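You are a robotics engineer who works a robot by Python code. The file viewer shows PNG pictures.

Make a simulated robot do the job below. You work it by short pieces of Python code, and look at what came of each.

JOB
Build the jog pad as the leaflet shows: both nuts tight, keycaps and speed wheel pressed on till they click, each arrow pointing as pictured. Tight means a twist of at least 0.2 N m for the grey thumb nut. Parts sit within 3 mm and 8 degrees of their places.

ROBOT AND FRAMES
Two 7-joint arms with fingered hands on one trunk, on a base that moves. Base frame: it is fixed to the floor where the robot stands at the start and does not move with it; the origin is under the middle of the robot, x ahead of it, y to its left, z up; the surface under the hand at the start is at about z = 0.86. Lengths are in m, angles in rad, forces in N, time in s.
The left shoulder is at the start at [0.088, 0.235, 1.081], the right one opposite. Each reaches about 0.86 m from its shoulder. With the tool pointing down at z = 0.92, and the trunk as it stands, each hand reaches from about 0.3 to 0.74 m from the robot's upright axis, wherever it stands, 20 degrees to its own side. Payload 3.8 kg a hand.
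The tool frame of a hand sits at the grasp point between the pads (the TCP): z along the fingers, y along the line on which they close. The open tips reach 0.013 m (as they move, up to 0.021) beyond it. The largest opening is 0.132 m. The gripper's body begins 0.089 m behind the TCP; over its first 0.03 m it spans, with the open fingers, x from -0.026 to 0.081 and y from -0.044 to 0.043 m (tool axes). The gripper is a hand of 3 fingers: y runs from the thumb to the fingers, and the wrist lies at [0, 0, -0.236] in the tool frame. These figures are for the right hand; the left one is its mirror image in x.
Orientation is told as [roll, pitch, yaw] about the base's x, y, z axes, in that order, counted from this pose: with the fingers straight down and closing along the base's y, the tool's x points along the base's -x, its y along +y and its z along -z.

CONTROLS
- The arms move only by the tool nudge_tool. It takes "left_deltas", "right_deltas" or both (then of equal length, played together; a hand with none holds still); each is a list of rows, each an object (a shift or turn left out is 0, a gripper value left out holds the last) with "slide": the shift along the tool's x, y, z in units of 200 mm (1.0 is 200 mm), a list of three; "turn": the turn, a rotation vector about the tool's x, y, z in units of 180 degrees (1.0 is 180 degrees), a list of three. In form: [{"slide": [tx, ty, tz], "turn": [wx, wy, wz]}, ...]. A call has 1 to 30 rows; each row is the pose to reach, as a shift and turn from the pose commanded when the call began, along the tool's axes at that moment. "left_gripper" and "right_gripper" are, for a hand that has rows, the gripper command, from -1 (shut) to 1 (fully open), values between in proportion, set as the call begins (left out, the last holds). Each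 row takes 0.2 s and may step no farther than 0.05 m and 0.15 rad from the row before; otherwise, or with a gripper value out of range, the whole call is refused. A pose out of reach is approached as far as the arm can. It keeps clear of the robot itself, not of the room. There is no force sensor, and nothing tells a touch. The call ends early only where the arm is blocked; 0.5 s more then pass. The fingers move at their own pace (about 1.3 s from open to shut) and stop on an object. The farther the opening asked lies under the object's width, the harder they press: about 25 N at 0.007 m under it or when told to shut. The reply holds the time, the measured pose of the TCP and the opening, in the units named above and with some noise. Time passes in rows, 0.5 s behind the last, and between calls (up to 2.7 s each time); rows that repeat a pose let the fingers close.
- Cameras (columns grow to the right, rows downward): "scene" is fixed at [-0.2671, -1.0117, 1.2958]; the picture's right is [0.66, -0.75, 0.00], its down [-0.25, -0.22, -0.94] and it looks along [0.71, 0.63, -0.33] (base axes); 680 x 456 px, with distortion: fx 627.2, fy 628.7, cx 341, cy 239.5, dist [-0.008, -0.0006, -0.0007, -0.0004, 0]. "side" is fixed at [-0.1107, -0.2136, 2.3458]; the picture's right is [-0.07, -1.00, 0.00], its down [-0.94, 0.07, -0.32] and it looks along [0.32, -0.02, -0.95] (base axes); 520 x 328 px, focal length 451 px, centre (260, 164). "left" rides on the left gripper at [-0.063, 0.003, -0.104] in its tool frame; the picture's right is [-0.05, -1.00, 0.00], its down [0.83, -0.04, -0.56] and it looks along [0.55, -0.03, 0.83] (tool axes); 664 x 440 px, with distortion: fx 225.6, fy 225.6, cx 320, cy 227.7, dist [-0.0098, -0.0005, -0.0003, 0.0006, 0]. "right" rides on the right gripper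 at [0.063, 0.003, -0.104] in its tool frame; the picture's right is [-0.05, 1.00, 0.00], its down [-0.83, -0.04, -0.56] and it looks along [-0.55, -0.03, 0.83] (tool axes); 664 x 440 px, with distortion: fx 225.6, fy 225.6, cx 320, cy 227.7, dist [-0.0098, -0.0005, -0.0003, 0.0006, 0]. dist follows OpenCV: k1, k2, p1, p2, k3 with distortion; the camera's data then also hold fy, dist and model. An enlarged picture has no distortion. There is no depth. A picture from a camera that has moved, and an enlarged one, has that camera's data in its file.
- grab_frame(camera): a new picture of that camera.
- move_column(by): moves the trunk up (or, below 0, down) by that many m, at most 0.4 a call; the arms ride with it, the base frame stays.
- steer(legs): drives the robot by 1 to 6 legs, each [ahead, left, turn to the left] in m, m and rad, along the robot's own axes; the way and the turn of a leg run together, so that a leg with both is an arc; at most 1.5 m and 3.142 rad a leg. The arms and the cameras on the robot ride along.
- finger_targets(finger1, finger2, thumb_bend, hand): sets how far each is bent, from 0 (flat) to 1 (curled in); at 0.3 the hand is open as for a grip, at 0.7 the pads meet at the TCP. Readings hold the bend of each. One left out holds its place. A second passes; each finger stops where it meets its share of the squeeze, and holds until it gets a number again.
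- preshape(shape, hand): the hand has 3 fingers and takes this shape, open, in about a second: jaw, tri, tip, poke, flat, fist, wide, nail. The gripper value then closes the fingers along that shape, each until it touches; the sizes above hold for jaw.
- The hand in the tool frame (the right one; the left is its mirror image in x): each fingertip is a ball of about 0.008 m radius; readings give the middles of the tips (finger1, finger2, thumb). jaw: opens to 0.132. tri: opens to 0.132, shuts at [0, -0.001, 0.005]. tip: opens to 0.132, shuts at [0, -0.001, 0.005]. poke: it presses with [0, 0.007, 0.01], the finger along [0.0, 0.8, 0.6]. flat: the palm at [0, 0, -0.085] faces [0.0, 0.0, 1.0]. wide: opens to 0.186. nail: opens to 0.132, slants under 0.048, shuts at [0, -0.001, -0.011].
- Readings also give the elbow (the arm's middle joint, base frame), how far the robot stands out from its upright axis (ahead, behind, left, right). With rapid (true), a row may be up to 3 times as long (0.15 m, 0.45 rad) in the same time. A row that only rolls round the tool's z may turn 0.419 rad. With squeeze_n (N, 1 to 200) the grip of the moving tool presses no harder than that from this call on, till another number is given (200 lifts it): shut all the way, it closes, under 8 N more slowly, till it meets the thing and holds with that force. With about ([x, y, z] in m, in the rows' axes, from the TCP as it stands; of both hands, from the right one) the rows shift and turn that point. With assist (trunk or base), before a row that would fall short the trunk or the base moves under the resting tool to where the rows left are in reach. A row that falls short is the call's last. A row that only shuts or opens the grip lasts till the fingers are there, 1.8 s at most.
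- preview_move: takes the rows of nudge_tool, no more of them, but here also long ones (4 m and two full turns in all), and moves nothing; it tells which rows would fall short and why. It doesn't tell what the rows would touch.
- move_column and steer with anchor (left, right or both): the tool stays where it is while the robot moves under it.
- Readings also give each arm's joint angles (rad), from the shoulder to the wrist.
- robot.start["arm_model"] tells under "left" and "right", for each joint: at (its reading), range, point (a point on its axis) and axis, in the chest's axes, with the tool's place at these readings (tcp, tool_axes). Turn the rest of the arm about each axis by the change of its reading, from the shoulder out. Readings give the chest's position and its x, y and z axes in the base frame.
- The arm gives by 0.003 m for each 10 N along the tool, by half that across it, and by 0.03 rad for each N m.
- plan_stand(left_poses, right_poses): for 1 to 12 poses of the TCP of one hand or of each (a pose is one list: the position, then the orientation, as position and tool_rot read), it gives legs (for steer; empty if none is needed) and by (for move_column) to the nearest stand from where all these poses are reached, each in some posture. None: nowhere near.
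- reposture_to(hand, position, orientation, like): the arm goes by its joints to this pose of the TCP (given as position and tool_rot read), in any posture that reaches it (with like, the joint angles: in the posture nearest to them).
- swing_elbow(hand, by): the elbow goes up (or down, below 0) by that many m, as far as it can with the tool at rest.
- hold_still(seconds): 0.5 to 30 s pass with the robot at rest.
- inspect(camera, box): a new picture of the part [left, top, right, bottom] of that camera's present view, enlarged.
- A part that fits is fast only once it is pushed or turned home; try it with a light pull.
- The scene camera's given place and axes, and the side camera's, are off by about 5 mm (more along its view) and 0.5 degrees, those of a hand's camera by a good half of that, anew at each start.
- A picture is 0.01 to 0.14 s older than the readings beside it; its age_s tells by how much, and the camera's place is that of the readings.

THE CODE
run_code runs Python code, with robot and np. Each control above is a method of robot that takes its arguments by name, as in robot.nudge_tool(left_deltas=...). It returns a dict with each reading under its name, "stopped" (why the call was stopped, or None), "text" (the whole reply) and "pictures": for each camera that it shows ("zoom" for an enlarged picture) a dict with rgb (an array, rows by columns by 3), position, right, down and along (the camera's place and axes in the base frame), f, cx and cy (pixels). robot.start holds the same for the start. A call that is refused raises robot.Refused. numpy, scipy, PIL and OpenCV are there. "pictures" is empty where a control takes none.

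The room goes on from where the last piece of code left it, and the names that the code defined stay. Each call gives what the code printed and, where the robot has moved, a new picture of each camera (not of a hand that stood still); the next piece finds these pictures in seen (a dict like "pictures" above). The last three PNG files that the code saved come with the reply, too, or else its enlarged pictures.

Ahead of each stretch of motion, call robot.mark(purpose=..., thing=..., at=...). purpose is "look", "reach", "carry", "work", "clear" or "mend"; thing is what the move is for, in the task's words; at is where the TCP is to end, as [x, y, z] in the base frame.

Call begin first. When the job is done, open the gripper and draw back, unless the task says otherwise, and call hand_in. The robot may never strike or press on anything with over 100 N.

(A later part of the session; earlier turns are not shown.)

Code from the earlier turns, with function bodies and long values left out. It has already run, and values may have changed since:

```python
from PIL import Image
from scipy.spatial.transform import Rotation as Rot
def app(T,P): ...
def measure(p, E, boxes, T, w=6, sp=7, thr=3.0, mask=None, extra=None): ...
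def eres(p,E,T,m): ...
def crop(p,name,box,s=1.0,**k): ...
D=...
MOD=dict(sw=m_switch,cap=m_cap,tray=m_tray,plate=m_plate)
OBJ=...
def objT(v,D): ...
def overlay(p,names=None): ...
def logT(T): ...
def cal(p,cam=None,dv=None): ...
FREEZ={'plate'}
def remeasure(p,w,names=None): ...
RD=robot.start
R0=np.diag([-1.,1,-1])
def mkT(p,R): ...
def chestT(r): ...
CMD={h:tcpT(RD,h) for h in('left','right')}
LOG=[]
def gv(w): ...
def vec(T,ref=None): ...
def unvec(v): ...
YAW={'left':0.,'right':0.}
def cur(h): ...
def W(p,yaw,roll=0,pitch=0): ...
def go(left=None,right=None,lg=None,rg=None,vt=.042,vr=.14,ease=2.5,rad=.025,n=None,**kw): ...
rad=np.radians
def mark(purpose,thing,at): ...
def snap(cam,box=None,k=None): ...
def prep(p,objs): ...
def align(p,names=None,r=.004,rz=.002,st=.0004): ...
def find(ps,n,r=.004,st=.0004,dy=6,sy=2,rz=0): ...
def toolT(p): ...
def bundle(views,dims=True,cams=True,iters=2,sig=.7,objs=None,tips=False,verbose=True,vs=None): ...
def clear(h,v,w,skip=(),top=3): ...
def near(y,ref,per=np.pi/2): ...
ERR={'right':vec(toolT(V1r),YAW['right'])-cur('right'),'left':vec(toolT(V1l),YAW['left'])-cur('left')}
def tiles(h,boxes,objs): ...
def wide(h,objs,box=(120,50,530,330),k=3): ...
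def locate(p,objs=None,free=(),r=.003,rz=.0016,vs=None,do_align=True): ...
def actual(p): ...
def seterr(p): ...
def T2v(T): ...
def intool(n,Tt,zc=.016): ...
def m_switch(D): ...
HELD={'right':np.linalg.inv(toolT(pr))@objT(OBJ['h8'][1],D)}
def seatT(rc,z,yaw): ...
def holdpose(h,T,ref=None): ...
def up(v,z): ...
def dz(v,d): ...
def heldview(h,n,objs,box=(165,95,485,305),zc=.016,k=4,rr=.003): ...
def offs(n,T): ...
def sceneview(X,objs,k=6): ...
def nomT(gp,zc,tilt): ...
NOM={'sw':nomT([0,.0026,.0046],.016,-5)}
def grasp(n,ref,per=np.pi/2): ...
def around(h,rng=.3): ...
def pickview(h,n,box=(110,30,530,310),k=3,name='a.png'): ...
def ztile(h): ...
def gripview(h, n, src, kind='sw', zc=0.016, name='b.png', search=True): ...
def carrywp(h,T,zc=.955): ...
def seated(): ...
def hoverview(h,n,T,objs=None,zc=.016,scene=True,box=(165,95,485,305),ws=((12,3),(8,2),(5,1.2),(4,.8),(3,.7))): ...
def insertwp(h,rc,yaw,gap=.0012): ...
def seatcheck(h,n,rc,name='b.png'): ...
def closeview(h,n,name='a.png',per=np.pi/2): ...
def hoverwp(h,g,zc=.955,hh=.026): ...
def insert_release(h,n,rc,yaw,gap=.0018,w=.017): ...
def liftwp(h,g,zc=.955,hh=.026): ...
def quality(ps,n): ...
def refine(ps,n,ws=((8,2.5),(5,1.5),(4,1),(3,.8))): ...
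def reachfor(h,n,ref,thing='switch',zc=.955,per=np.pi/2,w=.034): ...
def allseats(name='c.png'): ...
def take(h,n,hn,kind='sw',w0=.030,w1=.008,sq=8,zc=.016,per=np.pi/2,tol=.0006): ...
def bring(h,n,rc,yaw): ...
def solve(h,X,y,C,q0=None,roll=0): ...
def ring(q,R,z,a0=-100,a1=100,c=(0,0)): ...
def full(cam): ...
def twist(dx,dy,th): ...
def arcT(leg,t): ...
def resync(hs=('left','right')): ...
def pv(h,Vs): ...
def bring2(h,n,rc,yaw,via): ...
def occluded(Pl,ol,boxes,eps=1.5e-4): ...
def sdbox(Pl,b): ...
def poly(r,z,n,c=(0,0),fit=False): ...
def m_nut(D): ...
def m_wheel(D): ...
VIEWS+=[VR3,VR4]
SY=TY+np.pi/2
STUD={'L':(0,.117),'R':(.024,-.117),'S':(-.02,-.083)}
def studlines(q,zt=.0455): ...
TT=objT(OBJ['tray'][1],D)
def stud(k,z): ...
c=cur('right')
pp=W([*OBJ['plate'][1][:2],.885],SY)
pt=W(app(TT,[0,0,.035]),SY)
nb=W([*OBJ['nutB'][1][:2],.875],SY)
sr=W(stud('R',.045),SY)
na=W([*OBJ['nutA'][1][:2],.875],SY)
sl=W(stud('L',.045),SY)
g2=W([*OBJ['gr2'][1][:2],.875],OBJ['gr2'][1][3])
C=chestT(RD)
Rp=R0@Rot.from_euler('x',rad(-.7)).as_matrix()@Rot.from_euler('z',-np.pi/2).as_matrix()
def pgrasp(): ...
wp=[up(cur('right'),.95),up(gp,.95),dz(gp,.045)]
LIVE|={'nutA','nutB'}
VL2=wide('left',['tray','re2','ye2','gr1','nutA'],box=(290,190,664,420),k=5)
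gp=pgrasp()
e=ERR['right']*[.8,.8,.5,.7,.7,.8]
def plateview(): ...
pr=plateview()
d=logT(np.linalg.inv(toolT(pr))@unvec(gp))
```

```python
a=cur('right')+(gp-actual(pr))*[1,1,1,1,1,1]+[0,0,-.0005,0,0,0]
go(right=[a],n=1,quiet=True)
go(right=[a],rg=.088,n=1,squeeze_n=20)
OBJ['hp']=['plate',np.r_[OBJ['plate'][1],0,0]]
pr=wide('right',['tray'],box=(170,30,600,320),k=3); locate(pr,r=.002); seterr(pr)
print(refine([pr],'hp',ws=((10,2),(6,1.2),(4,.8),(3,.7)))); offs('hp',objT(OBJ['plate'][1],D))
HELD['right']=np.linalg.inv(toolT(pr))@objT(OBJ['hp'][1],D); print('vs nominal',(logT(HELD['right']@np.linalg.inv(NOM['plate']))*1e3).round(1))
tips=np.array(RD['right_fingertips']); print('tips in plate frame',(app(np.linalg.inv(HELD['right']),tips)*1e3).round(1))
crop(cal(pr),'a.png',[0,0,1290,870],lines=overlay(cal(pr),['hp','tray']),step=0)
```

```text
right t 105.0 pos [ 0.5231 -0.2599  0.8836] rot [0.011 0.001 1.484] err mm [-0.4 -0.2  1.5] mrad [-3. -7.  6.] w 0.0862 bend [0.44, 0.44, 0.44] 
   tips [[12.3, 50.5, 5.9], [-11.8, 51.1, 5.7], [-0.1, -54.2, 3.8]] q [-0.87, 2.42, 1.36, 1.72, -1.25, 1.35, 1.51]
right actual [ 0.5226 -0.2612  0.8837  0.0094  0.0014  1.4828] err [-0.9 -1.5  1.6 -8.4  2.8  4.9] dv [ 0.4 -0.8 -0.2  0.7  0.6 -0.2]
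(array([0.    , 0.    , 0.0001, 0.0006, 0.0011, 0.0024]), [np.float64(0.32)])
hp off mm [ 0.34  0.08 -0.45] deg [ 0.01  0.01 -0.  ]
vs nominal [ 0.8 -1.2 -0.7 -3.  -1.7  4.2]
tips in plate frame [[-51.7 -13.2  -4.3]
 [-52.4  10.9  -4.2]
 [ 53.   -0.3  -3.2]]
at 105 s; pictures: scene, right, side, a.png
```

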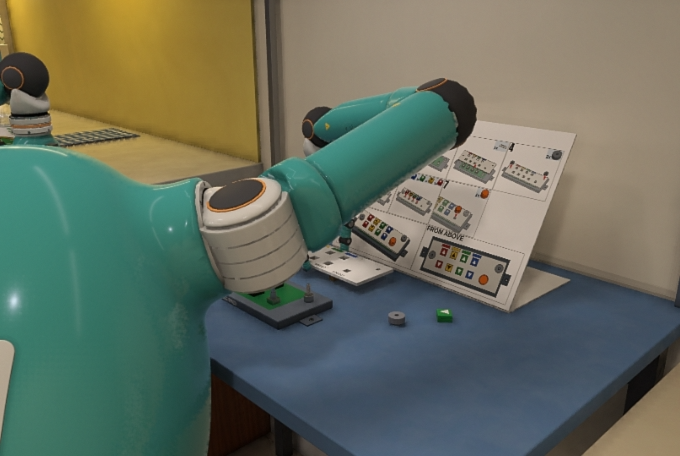

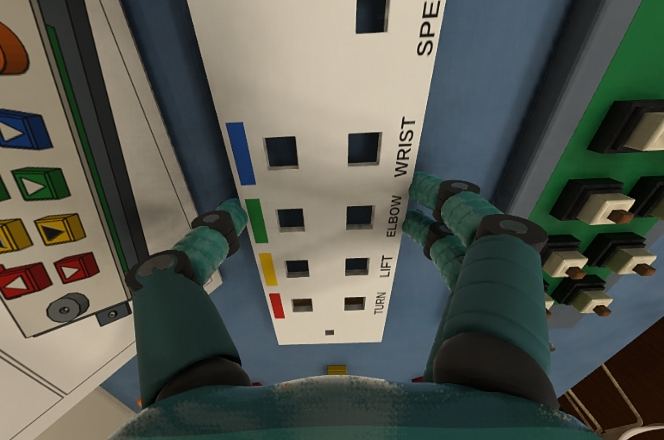

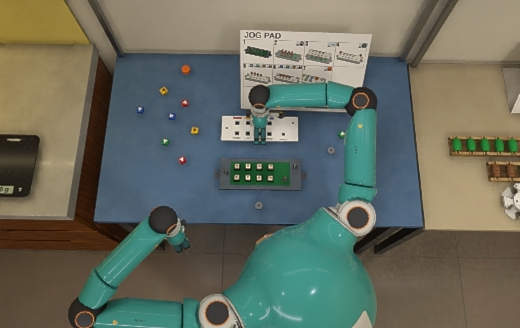

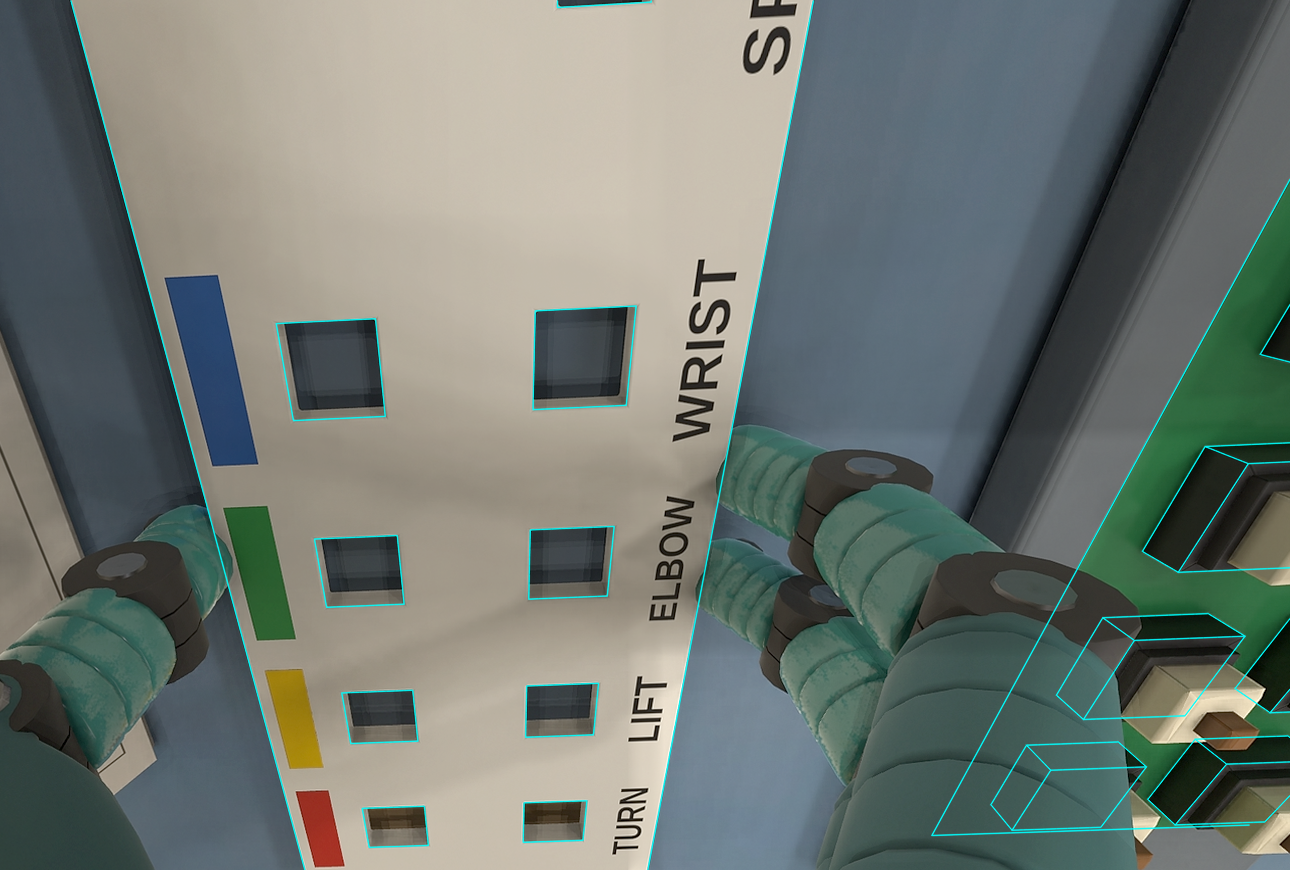

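```python
LIVE.discard('plate')
PSEAT=lambda z: objT([*OBJ['tray'][1][:2],z+D['lt'],OBJ['tray'][1][3]],D)    # z: height of the plate's underside
mark('carry','plate',holdpose('right',PSEAT(.027)))
go(right=[dz(cur('right'),.05)+[-.01,0,0,0,0,0]],vt=.012,ease=3)
def platefit(extra=(),loc=('tray',),box=(170,30,600,320),scene=True,r=.003):
    p=wide('right',list(loc),box=box,k=3)
    OBJ['hp'][1]=T2v(toolT(p)@HELD['right']); refine([p],'hp',ws=((12,3),(8,2),(6,1.2),(4,.8),(3,.7)))
    HELD['right']=np.linalg.inv(toolT(p))@objT(OBJ['hp'][1],D); print('in grip vs nominal',(logT(HELD['right']@np.linalg.inv(NOM['plate']))*1e3).round(1))
    return p
pr=platefit(); print(OBJ['hp'][1])
crop(cal(pr),'a.png',[0,0,1290,870],lines=overlay(cal(pr),['hp','tray']),step=0)
```

```text
right t 106.9 pos [ 0.5127 -0.2594  0.933 ] rot [0.013 0.001 1.484] err mm [-0.8  0.3  0.9] mrad [-3. -5.  6.] w 0.0873 bend [0.44, 0.44, 0.43] 
   tips [[12.6, 52.0, 4.8], [-11.8, 51.1, 5.7], [-0.2, -53.6, 4.3]] q [-0.76, 2.4, 1.38, 1.72, -1.18, 1.46, 1.52]
in grip vs nominal [ 0.9  0.2 -1.8 25.8  3.1 10.4]
[ 0.5125 -0.2612  0.0713 -0.0994 -0.004  -0.0291]
at 107 s; pictures: scene, right, side, a.png
```

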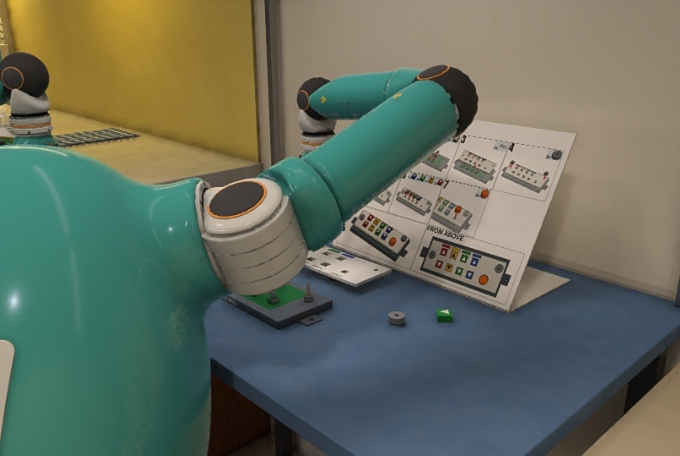

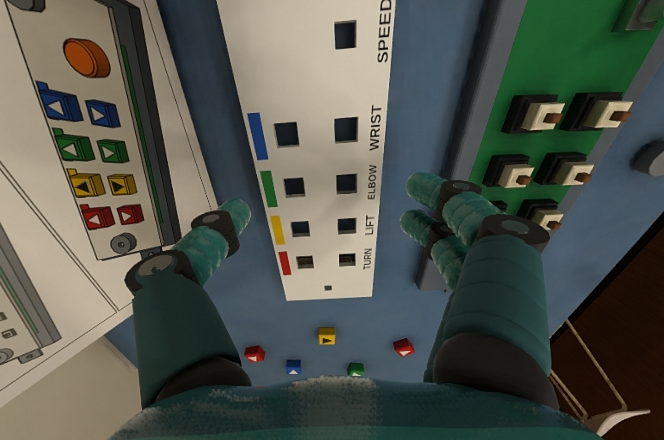

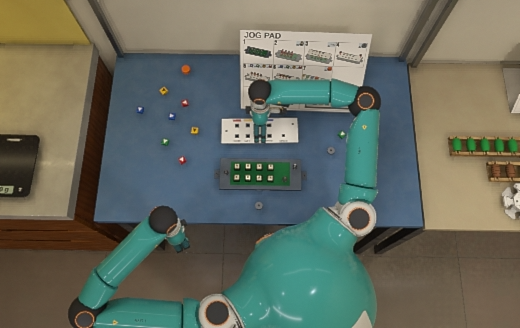

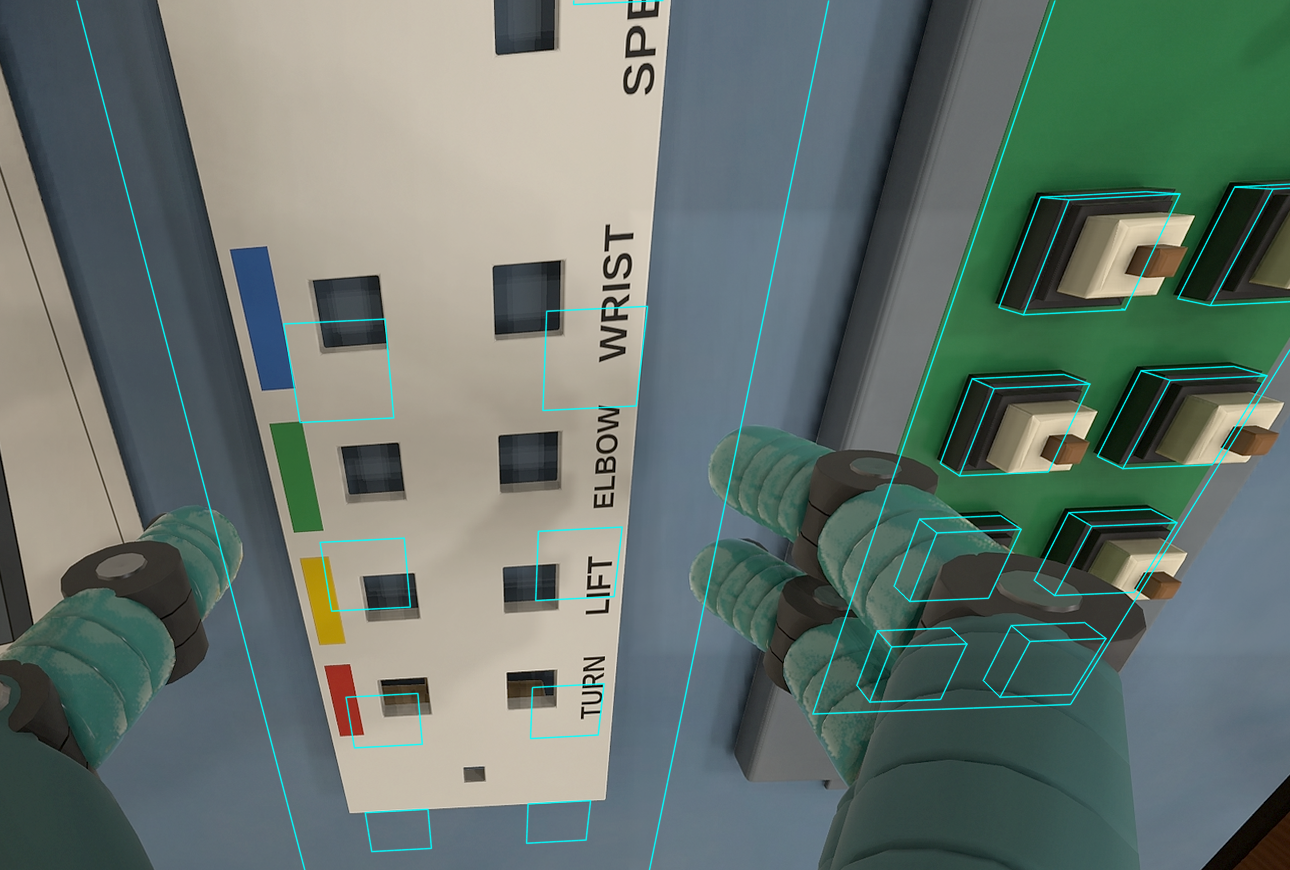

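```python
pr['objs']=['tray']; locate(pr); seterr(pr)
OBJ['plate0']=['plate',OBJ['plate'][1].copy()]
for v in VIEWS:
    v['objs']=['plate0' if n=='plate' else n for n in v['objs']]
    if 'plate' in v['ms']: v['ms']['plate0']=v['ms'].pop('plate')
FREEZ.add('plate0'); LIVE.add('plate')
print(find([pr],'plate',r=.012,st=.0005,dy=4,sy=.5))
OBJ['hp'][1]=np.r_[OBJ['plate'][1],0,0]; print(refine([pr],'hp',ws=((8,2),(6,1.2),(4,.8),(3,.7)))); offs('hp',objT(OBJ['plate0'][1],D))
crop(cal(pr),'a.png',[0,0,1290,870],lines=overlay(cal(pr),['hp','tray']),step=0,s=.8)
z=snap('scene',[300,240,400,305]); crop(cal(z),'b.png',[0,0,680,455],s=1.6,step=0,lines=overlay(cal(z),['hp']))
z=snap('left',[375,335,535,420]); crop(z,'c.png',[0,0,664,440],s=1.6,step=0)
for l in LOG[-4:]: print(l['t'],l['right_gripper_width'],l['right_bend'],l['right_fingertips'])
```

```text
right actual [ 0.5119 -0.2613  0.9322  0.0141 -0.0026  1.4792] err [-1.7 -1.5  0.  -3.7 -1.2  1.3] dv [ 0.5 -0.4  0.5 -3.3  3.   5. ]
(array([-0.008 ,  0.    ,  0.    ,  0.0262]), np.float64(8.588158568349941))
(array([0.    , 0.0001, 0.0001, 0.0007, 0.0012, 0.0036]), [np.float64(0.25)])
hp off mm [-8.    0.49 -1.6 ] deg [0.2  0.2  1.34]
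103.0 0.1037 [0.38, 0.38, 0.39] [[0.0113, 0.0606, 0.0049], [-0.0127, 0.0609, 0.0052], [-0.0002, -0.0616, 0.0036]]
103.5 0.1037 [0.38, 0.38, 0.39] [[0.0113, 0.0606, 0.0049], [-0.0127, 0.0609, 0.0052], [-0.0002, -0.0616, 0.0036]]
105.0 0.0862 [0.44, 0.44, 0.44] [[0.0123, 0.0505, 0.0059], [-0.0118, 0.0511, 0.0057], [-0.0001, -0.0542, 0.0038]]
106.9 0.0873 [0.44, 0.44, 0.43] [[0.0126, 0.052, 0.0048], [-0.0118, 0.0511, 0.0057], [-0.0002, -0.0536, 0.0043]]
at 107 s; pictures: a.png, b.png, c.png
```

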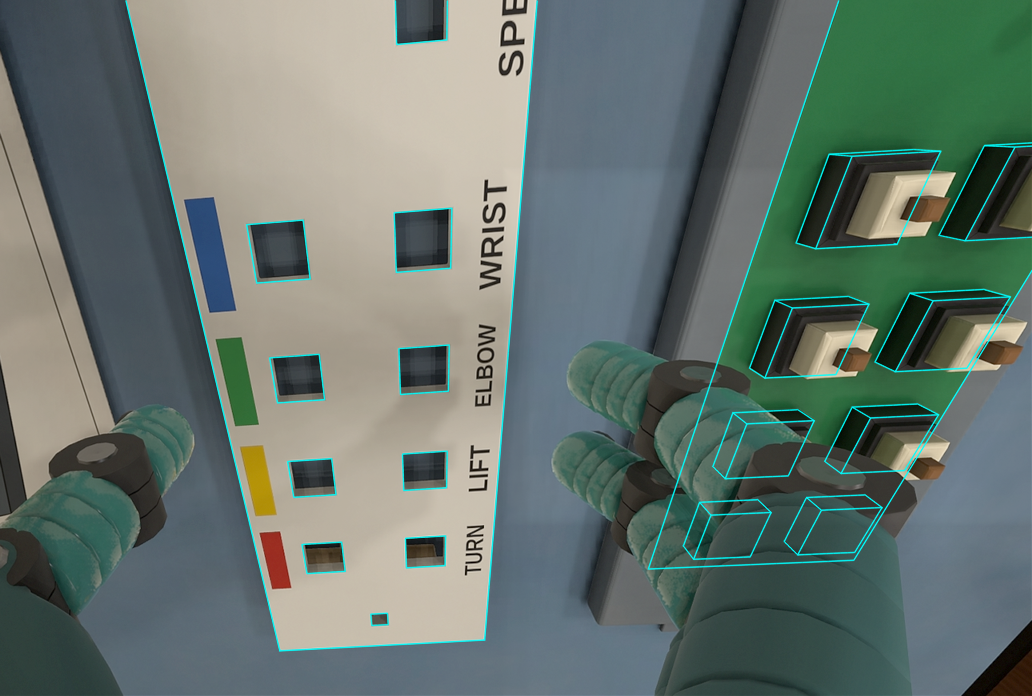

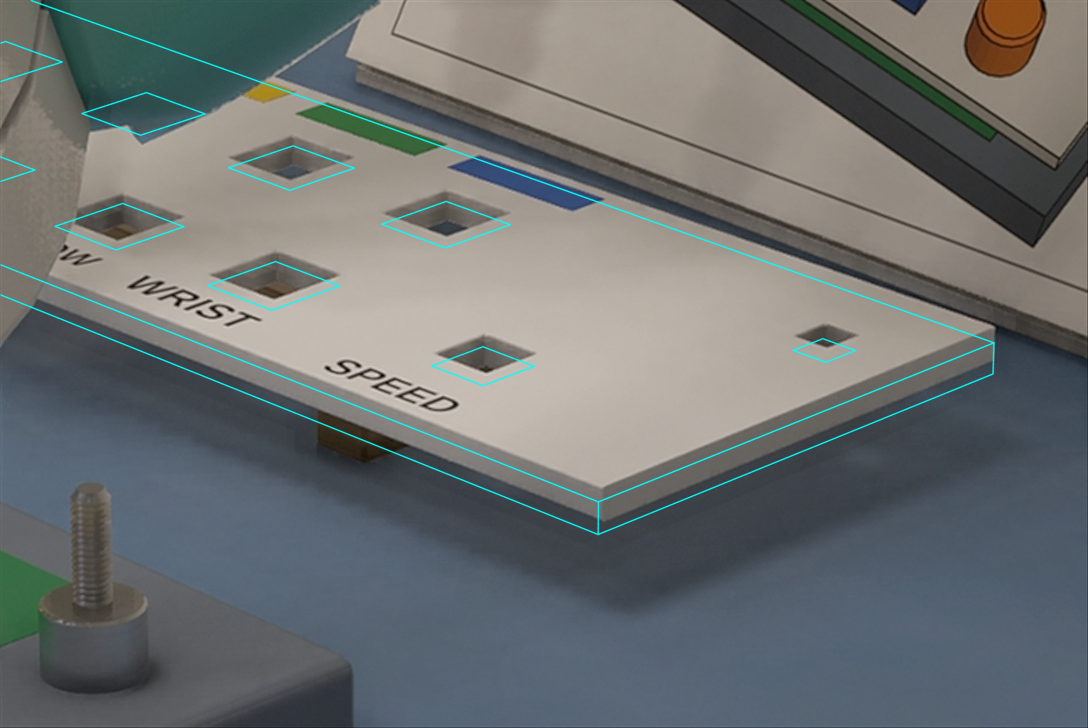

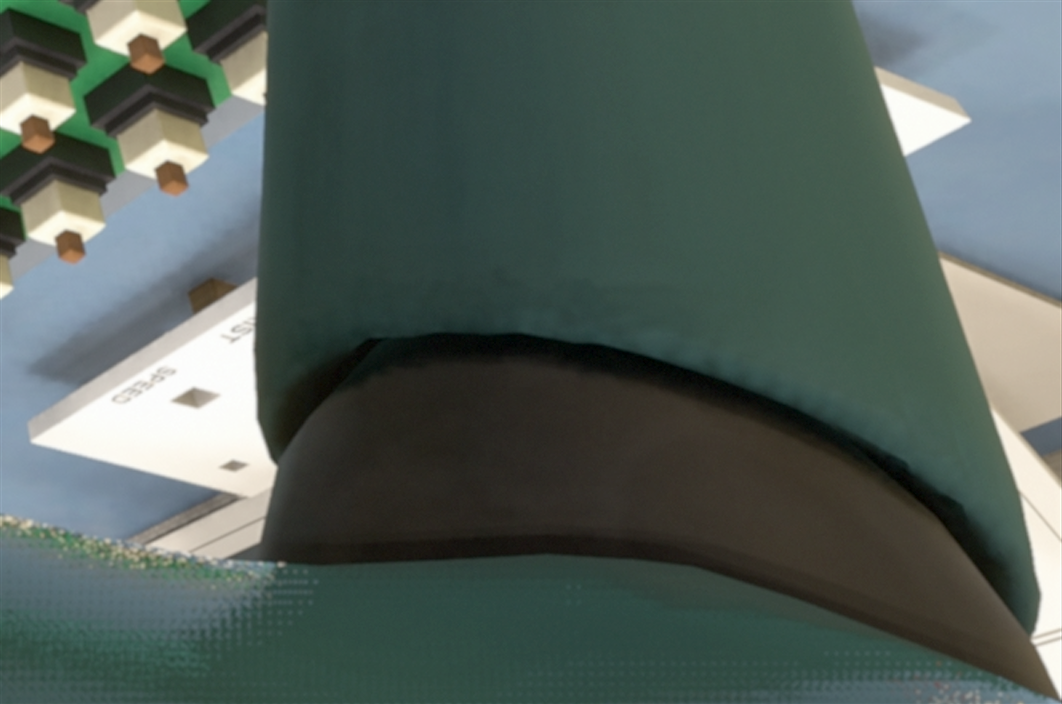

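```python
OBJ['plate'][1]=np.r_[OBJ['hp'][1][:2],OBJ['plate0'][1][2],OBJ['hp'][1][3]]
zs=snap('scene',[300,240,400,305]); prep(zs,['plate']); zd=snap('side',[215,95,305,152]); prep(zd,['plate'])
pr['objs']=['tray','plate','s02','s03','s12','s13']; pr['dv']=np.zeros(6); align(pr,['tray','s02','s03','s12'])
for w,sg in((8,2),(5,1.2),(3,.7)):
    for v in(zs,zd,pr): remeasure(v,w if v is pr else min(w,5))
    bundle([zs,zd,pr],dims=False,cams=False,sig=sg,objs=['plate'])
print(OBJ['plate'][1],OBJ['plate0'][1]); seterr(pr)
NOM['plate']=mkT(np.array([0,0,.0045])-Rp@[0,-.0014,-.0075],Rp)
gp=pgrasp(); print(gp,clear('right',gp,.106))
mark('mend','plate',gp)
e=ERR['right']*[.8,.8,0,.7,.7,.8]+[0,0,.0015,0,0,0]
go(right=[dz(gp-e,.03),gp-e],rg=.106,vt=.008,ease=2,rad=.01)
pr=plateview(); d=logT(np.linalg.inv(toolT(pr))@unvec(gp)); print('to grasp',(d*1e3).round(1))
crop(cal(pr),'a.png',[0,0,1290,870],lines=overlay(cal(pr),['plate','tray']),step=0)
```

```text
median res px 0.886 2629
median res px 0.798 2598
median res px 0.746 2559
[ 0.5156 -0.2604  0.022  -0.0675] [ 0.5235 -0.2607  0.0217 -0.0922]
right actual [ 0.5118 -0.261   0.9327  0.0112  0.      1.4785] err [-1.7 -1.3  0.6 -6.6  1.4  0.6] dv [ 0.9  0.5  0.2 -0.9  0.1  4. ]
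[ 0.5156 -0.2618  0.8803  0.0122  0.      1.5033] [(4.8, 'table'), (7.1, 'plate/T'), (48.1, 's02/F')]
right t 108.9 pos [ 0.5177 -0.2617  0.8799] rot [ 0.015 -0.003  1.506] err mm [ 0.7 -0.9  1.1] mrad [ 2. -2.  3.] w 0.1048 bend [0.38, 0.38, 0.39] 
   tips [[11.8, 60.6, 5.4], [-12.1, 61.9, 4.8], [-0.6, -61.9, 3.2]] q [-0.87, 2.41, 1.34, 1.75, -1.25, 1.34, 1.5]
right actual [ 0.5162 -0.2628  0.8797  0.0114 -0.0045  1.5017] err [-0.8 -2.   0.8 -5.4 -3.5 -1.1] dv [ 2.  -0.  -0.8 -3.  -3.4  0.3]
to grasp [-1.   0.7 -0.7 -0.9  4.6 -1.5]
at 109 s; pictures: scene, right, side, a.png
```

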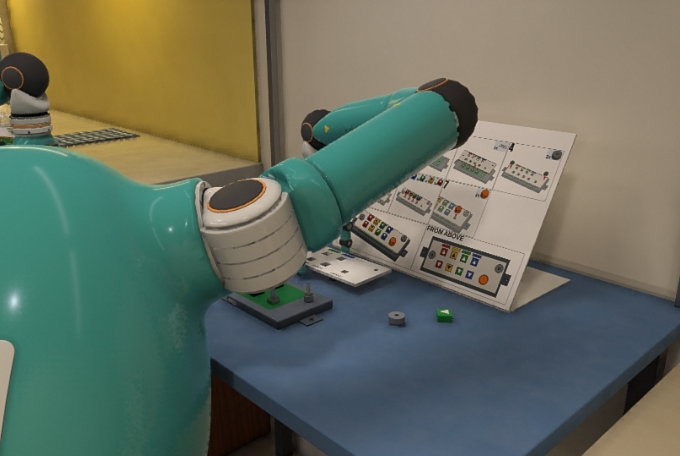

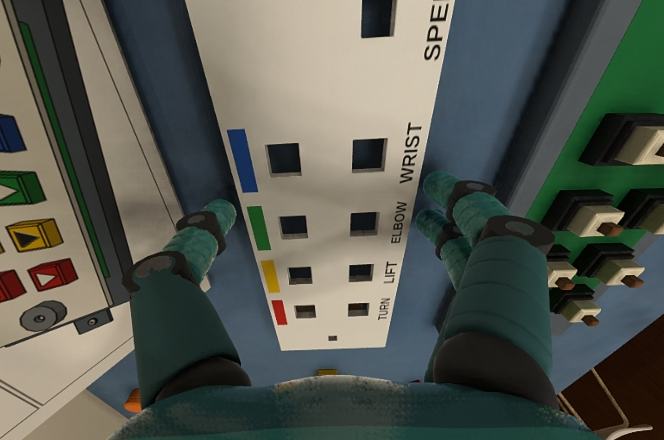

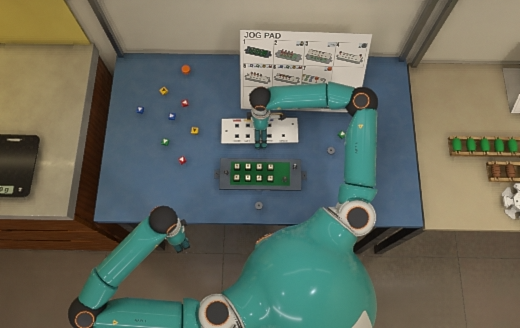

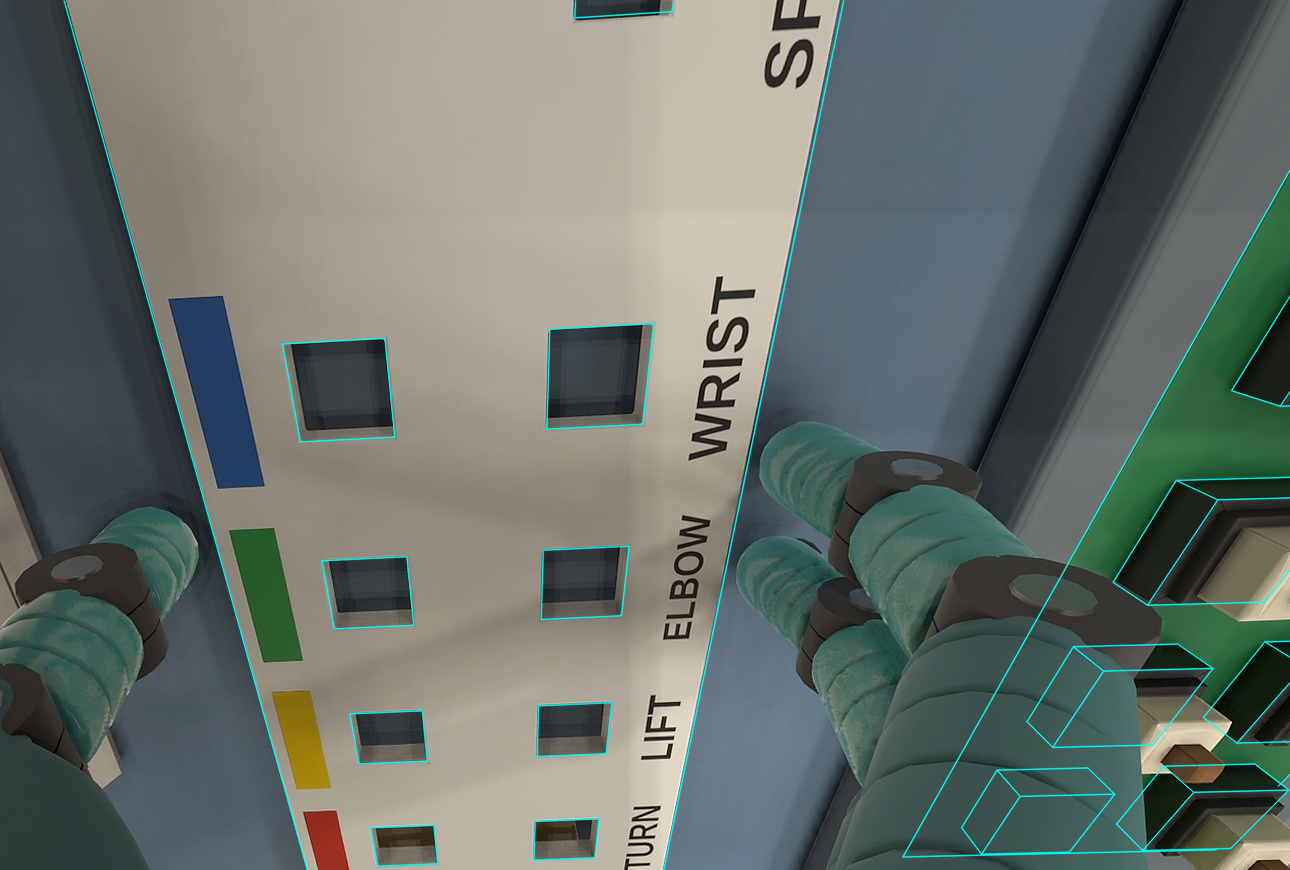

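```python
def platefull(p,name='hp',ws=((10,2.5),(7,1.5),(4,.8),(3,.7))):
    o=refine([p],name,ws=ws); return o
pr['dv']=np.zeros(6); OBJ['hp'][1]=np.r_[OBJ['plate'][1],0,0]; print(platefull(pr)); Trel=np.linalg.inv(toolT(pr))@objT(OBJ['hp'][1],D)
print('plate in tool vs nominal',(logT(Trel@np.linalg.inv(NOM['plate']))*1e3).round(1))
print('tips in plate frame',(app(np.linalg.inv(Trel),np.array(RD['right_fingertips']))*1e3).round(1))
crop(cal(pr),'a.png',[0,0,1290,870],lines=overlay(cal(pr),['hp']),step=0)
zs=snap('scene',[300,240,400,305]); prep(zs,['plate']); zd=snap('side',[215,95,305,152]); prep(zd,['plate'])
OBJ['hq']=['plate',np.r_[OBJ['plate'][1],0,0]]; print(refine([zs,zd],'hq',ws=((5,1.5),(4,.8),(3,.7))),OBJ['hq'][1],OBJ['hp'][1])
crop(cal(zs),'b.png',[0,0,680,455],s=1.6,step=0,lines=overlay(cal(zs),['hq']))
```

```text
(array([0.0001, 0.    , 0.0001, 0.0009, 0.0013, 0.0027]), [np.float64(0.43)])
plate in tool vs nominal [-1.1  0.7 -0.4  4.1  2.1  1.1]
tips in plate frame [[-59.9 -14.4  -7.8]
 [-61.2   9.5  -7.1]
 [ 62.6  -1.9  -7.6]]
(array([0.0001, 0.0001, 0.0001, 0.0011, 0.0008, 0.0013]), [np.float64(0.35), np.float64(0.13)]) [ 0.5162 -0.2599  0.0216 -0.0651 -0.0007 -0.0005] [ 0.5171 -0.2603  0.0208 -0.068  -0.0004 -0.0021]
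at 109 s; pictures: a.png, b.png
```

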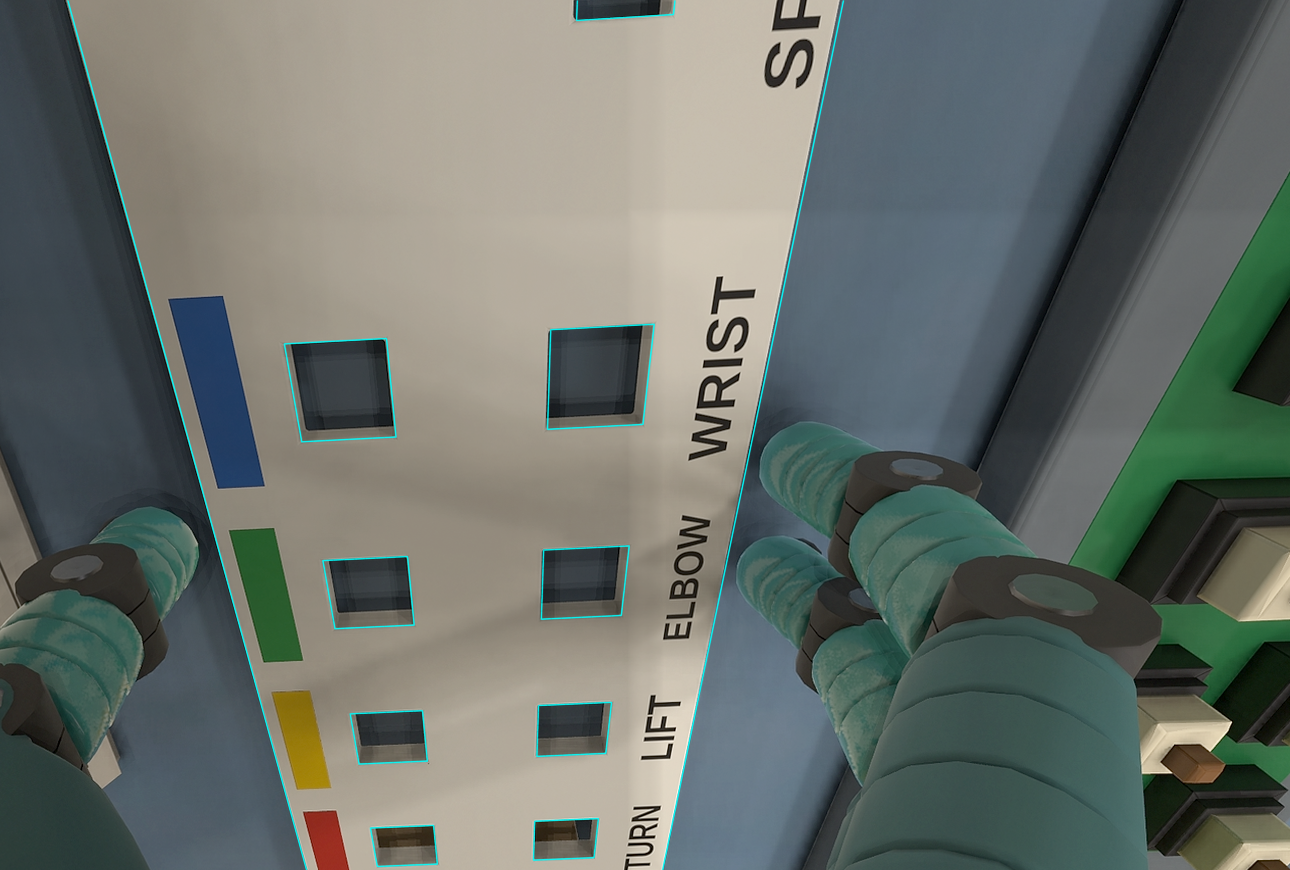

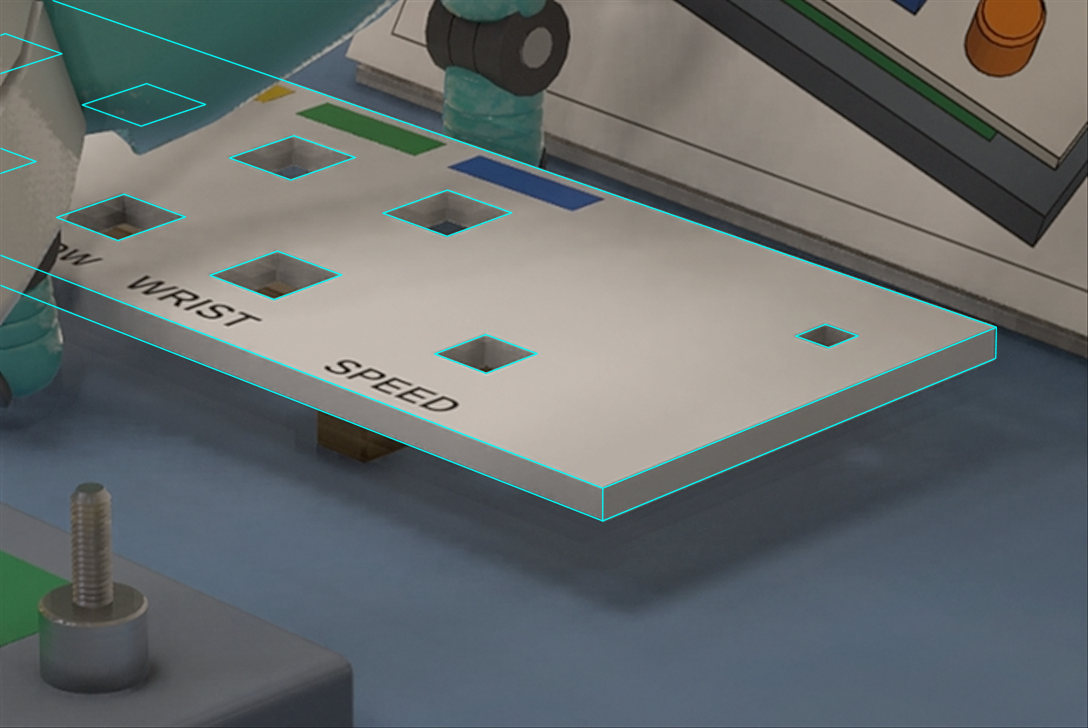

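```python
_measure=measure
def measure(p,E,boxes,T,w=6,sp=7,thr=3.,mask=None,extra=None):
    if len(E)>40 and len(boxes)==1: thr=max(thr,9.)      # the white plate: skip faint halo lines beside its edges
    return _measure(p,E,boxes,T,w,sp,thr,mask,extra)
a=cur('right')+np.r_[CMD['right'][:3,:3]@[-.001,.0005,0],0,0,0]
go(right=[a],rg=.080,n=5,squeeze_n=30)
HELD['right']=Trel
def platerel(show=None):
    p=wide('right',[],box=(170,100,490,310),k=4)
    OBJ['hp'][1]=T2v(toolT(p)@HELD['right']); o=refine([p],'hp',ws=((20,4),(12,3),(8,2),(6,1.2),(4,.8),(3,.7)))
    HELD['right']=np.linalg.inv(toolT(p))@objT(OBJ['hp'][1],D); print('in grip vs nominal',(logT(HELD['right']@np.linalg.inv(NOM['plate']))*1e3).round(1),o[1],'top z',round(OBJ['hp'][1][2]*1e3,1))
    if show: crop(cal(p),show,[0,0,1280,840],lines=overlay(cal(p),['hp']),step=0,s=.85)
    return p
p1=platerel('a.png')
go(right=[dz(cur('right'),.006)],vt=.003,ease=1.5)
p2=platerel('b.png')
z=snap('scene',[300,240,400,305]); crop(cal(z),'c.png',[0,0,680,455],s=1.4,step=0,lines=overlay(cal(z),['hq']))
```

```text
right t 111.0 pos [ 0.5153 -0.2604  0.8803] rot [ 0.015 -0.003  1.506] err mm [-1.2 -0.7  1.5] mrad [ 2. -2.  3.] w 0.0845 bend [0.44, 0.44, 0.45] 
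   tips [[12.9, 51.2, 4.3], [-12.0, 50.9, 5.0], [0.2, -51.9, 3.8]] q [-0.86, 2.41, 1.34, 1.75, -1.25, 1.34, 1.5]
in grip vs nominal [ -0.7   0.3  -0.8 -14.5  -5.5   0.3] [np.float64(0.37)] top z 22.4
right t 112.2 pos [ 0.5175 -0.2608  0.8867] rot [ 0.015 -0.005  1.506] err mm [ 1.  -1.1  1.9] mrad [ 4. -2.  3.] w 0.0845 bend [0.44, 0.44, 0.45] 
   tips [[12.9, 51.2, 4.3], [-12.0, 50.9, 5.0], [0.2, -51.9, 3.8]] q [-0.85, 2.41, 1.34, 1.74, -1.24, 1.35, 1.5]
in grip vs nominal [ -0.7   0.2  -0.9 -12.2  -3.7   0.2] [np.float64(0.35)] top z 29.1
at 112 s; pictures: scene, right, side, a.png, b.png, c.png
```

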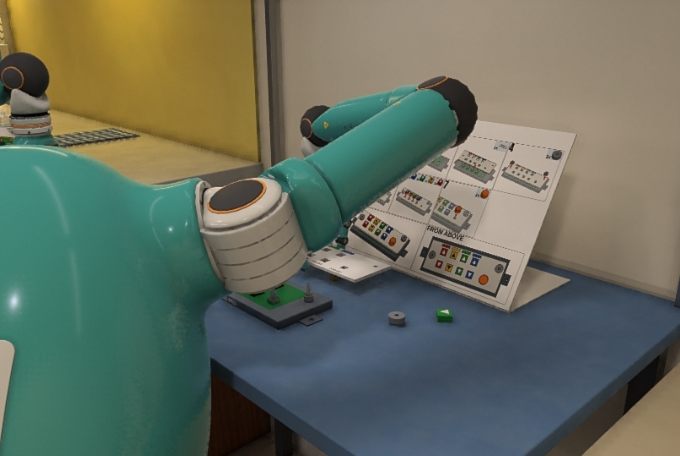

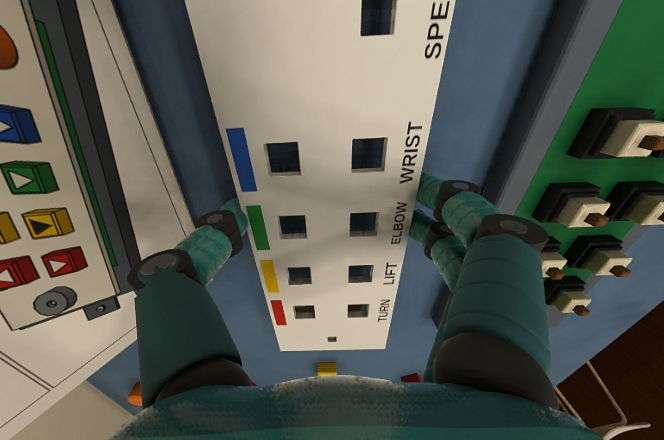

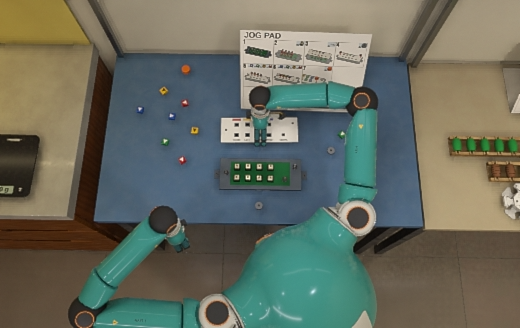

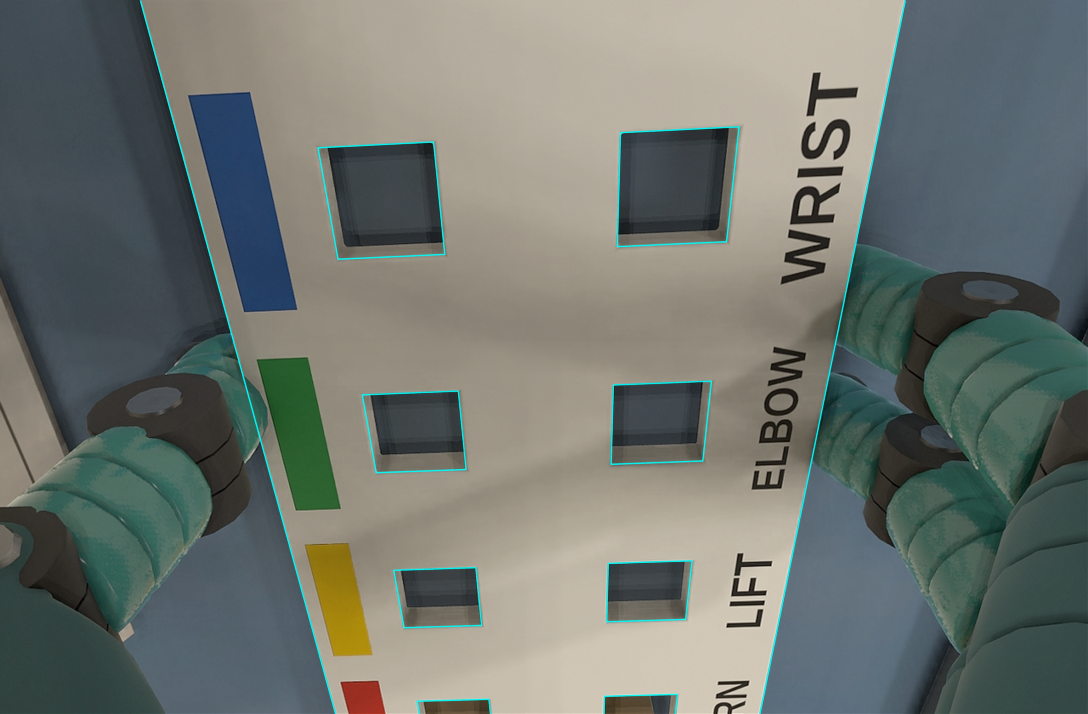

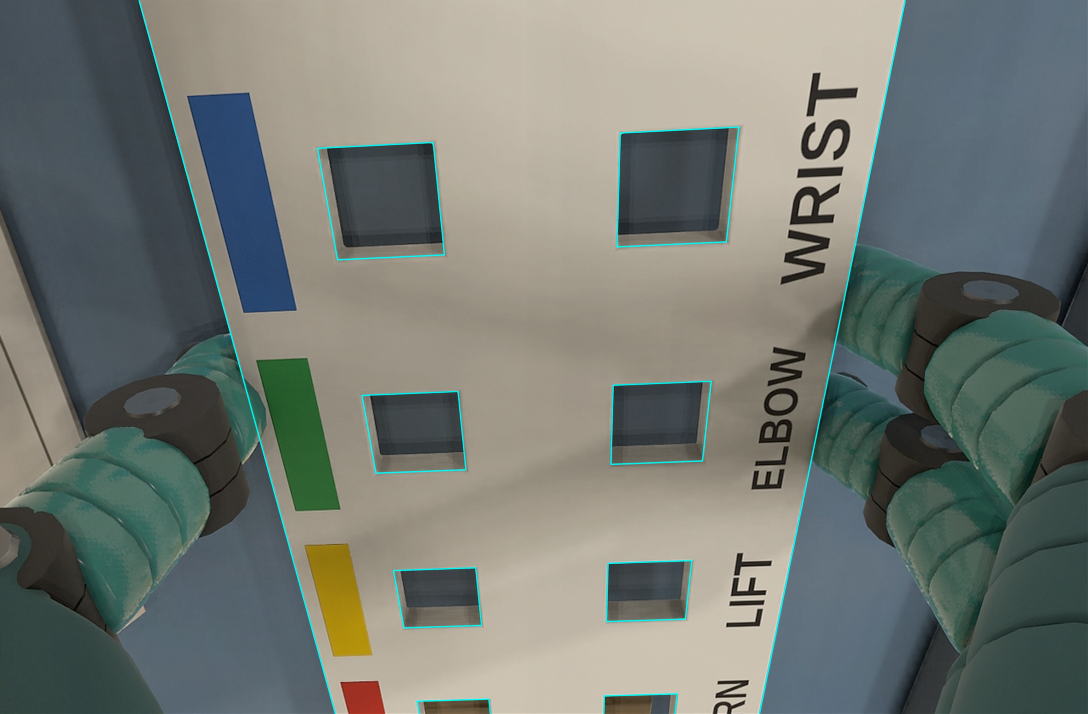

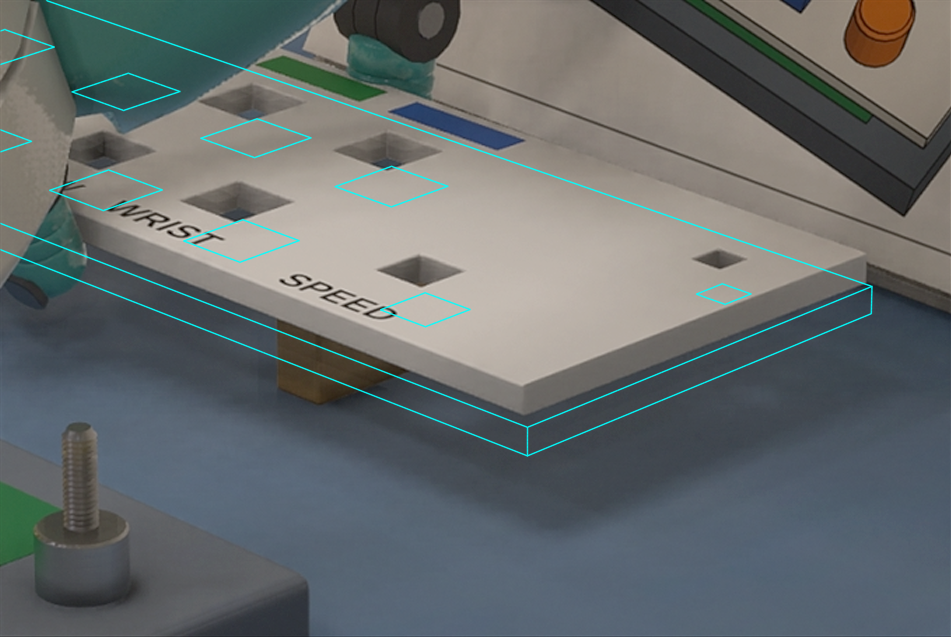

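```python
LIVE.discard('plate')
tg=holdpose('right',PSEAT(.051))-np.array([0,-.001,.001,0,0,0]); zc=tg[2]+.02
wp=[up(cur('right'),zc),up(tg,zc),tg]; print(tg)
mark('carry','plate',holdpose('right',PSEAT(.027)))
go(right=wp,vt=.025,ease=3.5,rad=.02)
p=platerel()
def plateall(T):
    zs=snap('scene',[235,250,348,326]); prep(zs,['hp'])
    zd=[snap('side',b) for b in([205,145,292,200],[235,145,322,200])]; [prep(v,['hp']) for v in zd]
    print('from hand readings',end=' '); offs('hp',T)
    o=refine([zs]+zd,'hp',ws=((8,2),(5,1.5),(4,.8),(3,.7))); print('fixed cams',o[1],(o[0]*1e3).round(2),end=' '); offs('hp',T)
    H=objT(OBJ['hp'][1],D); Ti=np.linalg.inv(objT(OBJ['tray'][1],D))
    for k in'LRS': print('  hole',k,((app(Ti,app(H,[*STUD[k],-D['lt']]))-[*STUD[k],0])*1e3).round(2))
    act=vec(H@np.linalg.inv(HELD['right']),YAW['right']); ERR['right']=act-cur('right'); print('err',(ERR['right']*1e3).round(1))
    crop(cal(zs),'b.png',[0,0,680,455],s=1.6,step=0,lines=overlay(cal(zs),['hp'])+studlines(cal(zs)))
    Image.fromarray(np.vstack([crop(cal(v),None,[0,0,520,328],s=1.6,step=0,lines=overlay(cal(v),['hp'])) for v in zd])).save('c.png')
plateall(PSEAT(.0455))
zl=snap('left',[290,260,430,400]); zl['dv']=VL2['dv'].copy(); crop(cal(zl),'a.png',[0,0,664,440],s=1.8,step=0,lines=overlay(cal(zl),['hp','nutA']))
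```

```text
[ 0.3587 -0.2516  0.9129 -0.      0.0037  1.479 ]
right t 115.1 pos [ 0.3591 -0.2526  0.9151] rot [0.    0.    1.477] err mm [ 0.4 -1.   2.2] mrad [ 4. -0. -2.] w 0.0845 bend [0.44, 0.44, 0.45] 
   tips [[12.9, 51.2, 4.3], [-12.0, 50.9, 5.0], [0.2, -51.9, 3.8]] q [-0.69, 2.46, 1.42, 2.2, -1.2, 1.34, 2.05]
in grip vs nominal [ -0.8   0.3  -1.2 -16.4  -0.1   0.7] [np.float64(0.28)] top z 58.9
from hand readings hp off mm [-1.36 -1.44  7.91] deg [ 0.    0.24 -0.12]
fixed cams [np.float64(0.74), np.float64(0.23), np.float64(0.24)] [0.12 0.08 0.28 1.02 2.12 2.21] hp off mm [-1.32 -1.06  7.76] deg [-0.17 -0.01 -0.18]
  hole L [-0.86 -1.19 52.92]
  hole R [-1.58 -1.27 53.61]
  hole S [-1.47 -1.13 53.49]
err [-1.2 -2.1  3.  -4.5 -0.6 -2.6]
at 115 s; pictures: scene, right, side, b.png, c.png, a.png
```

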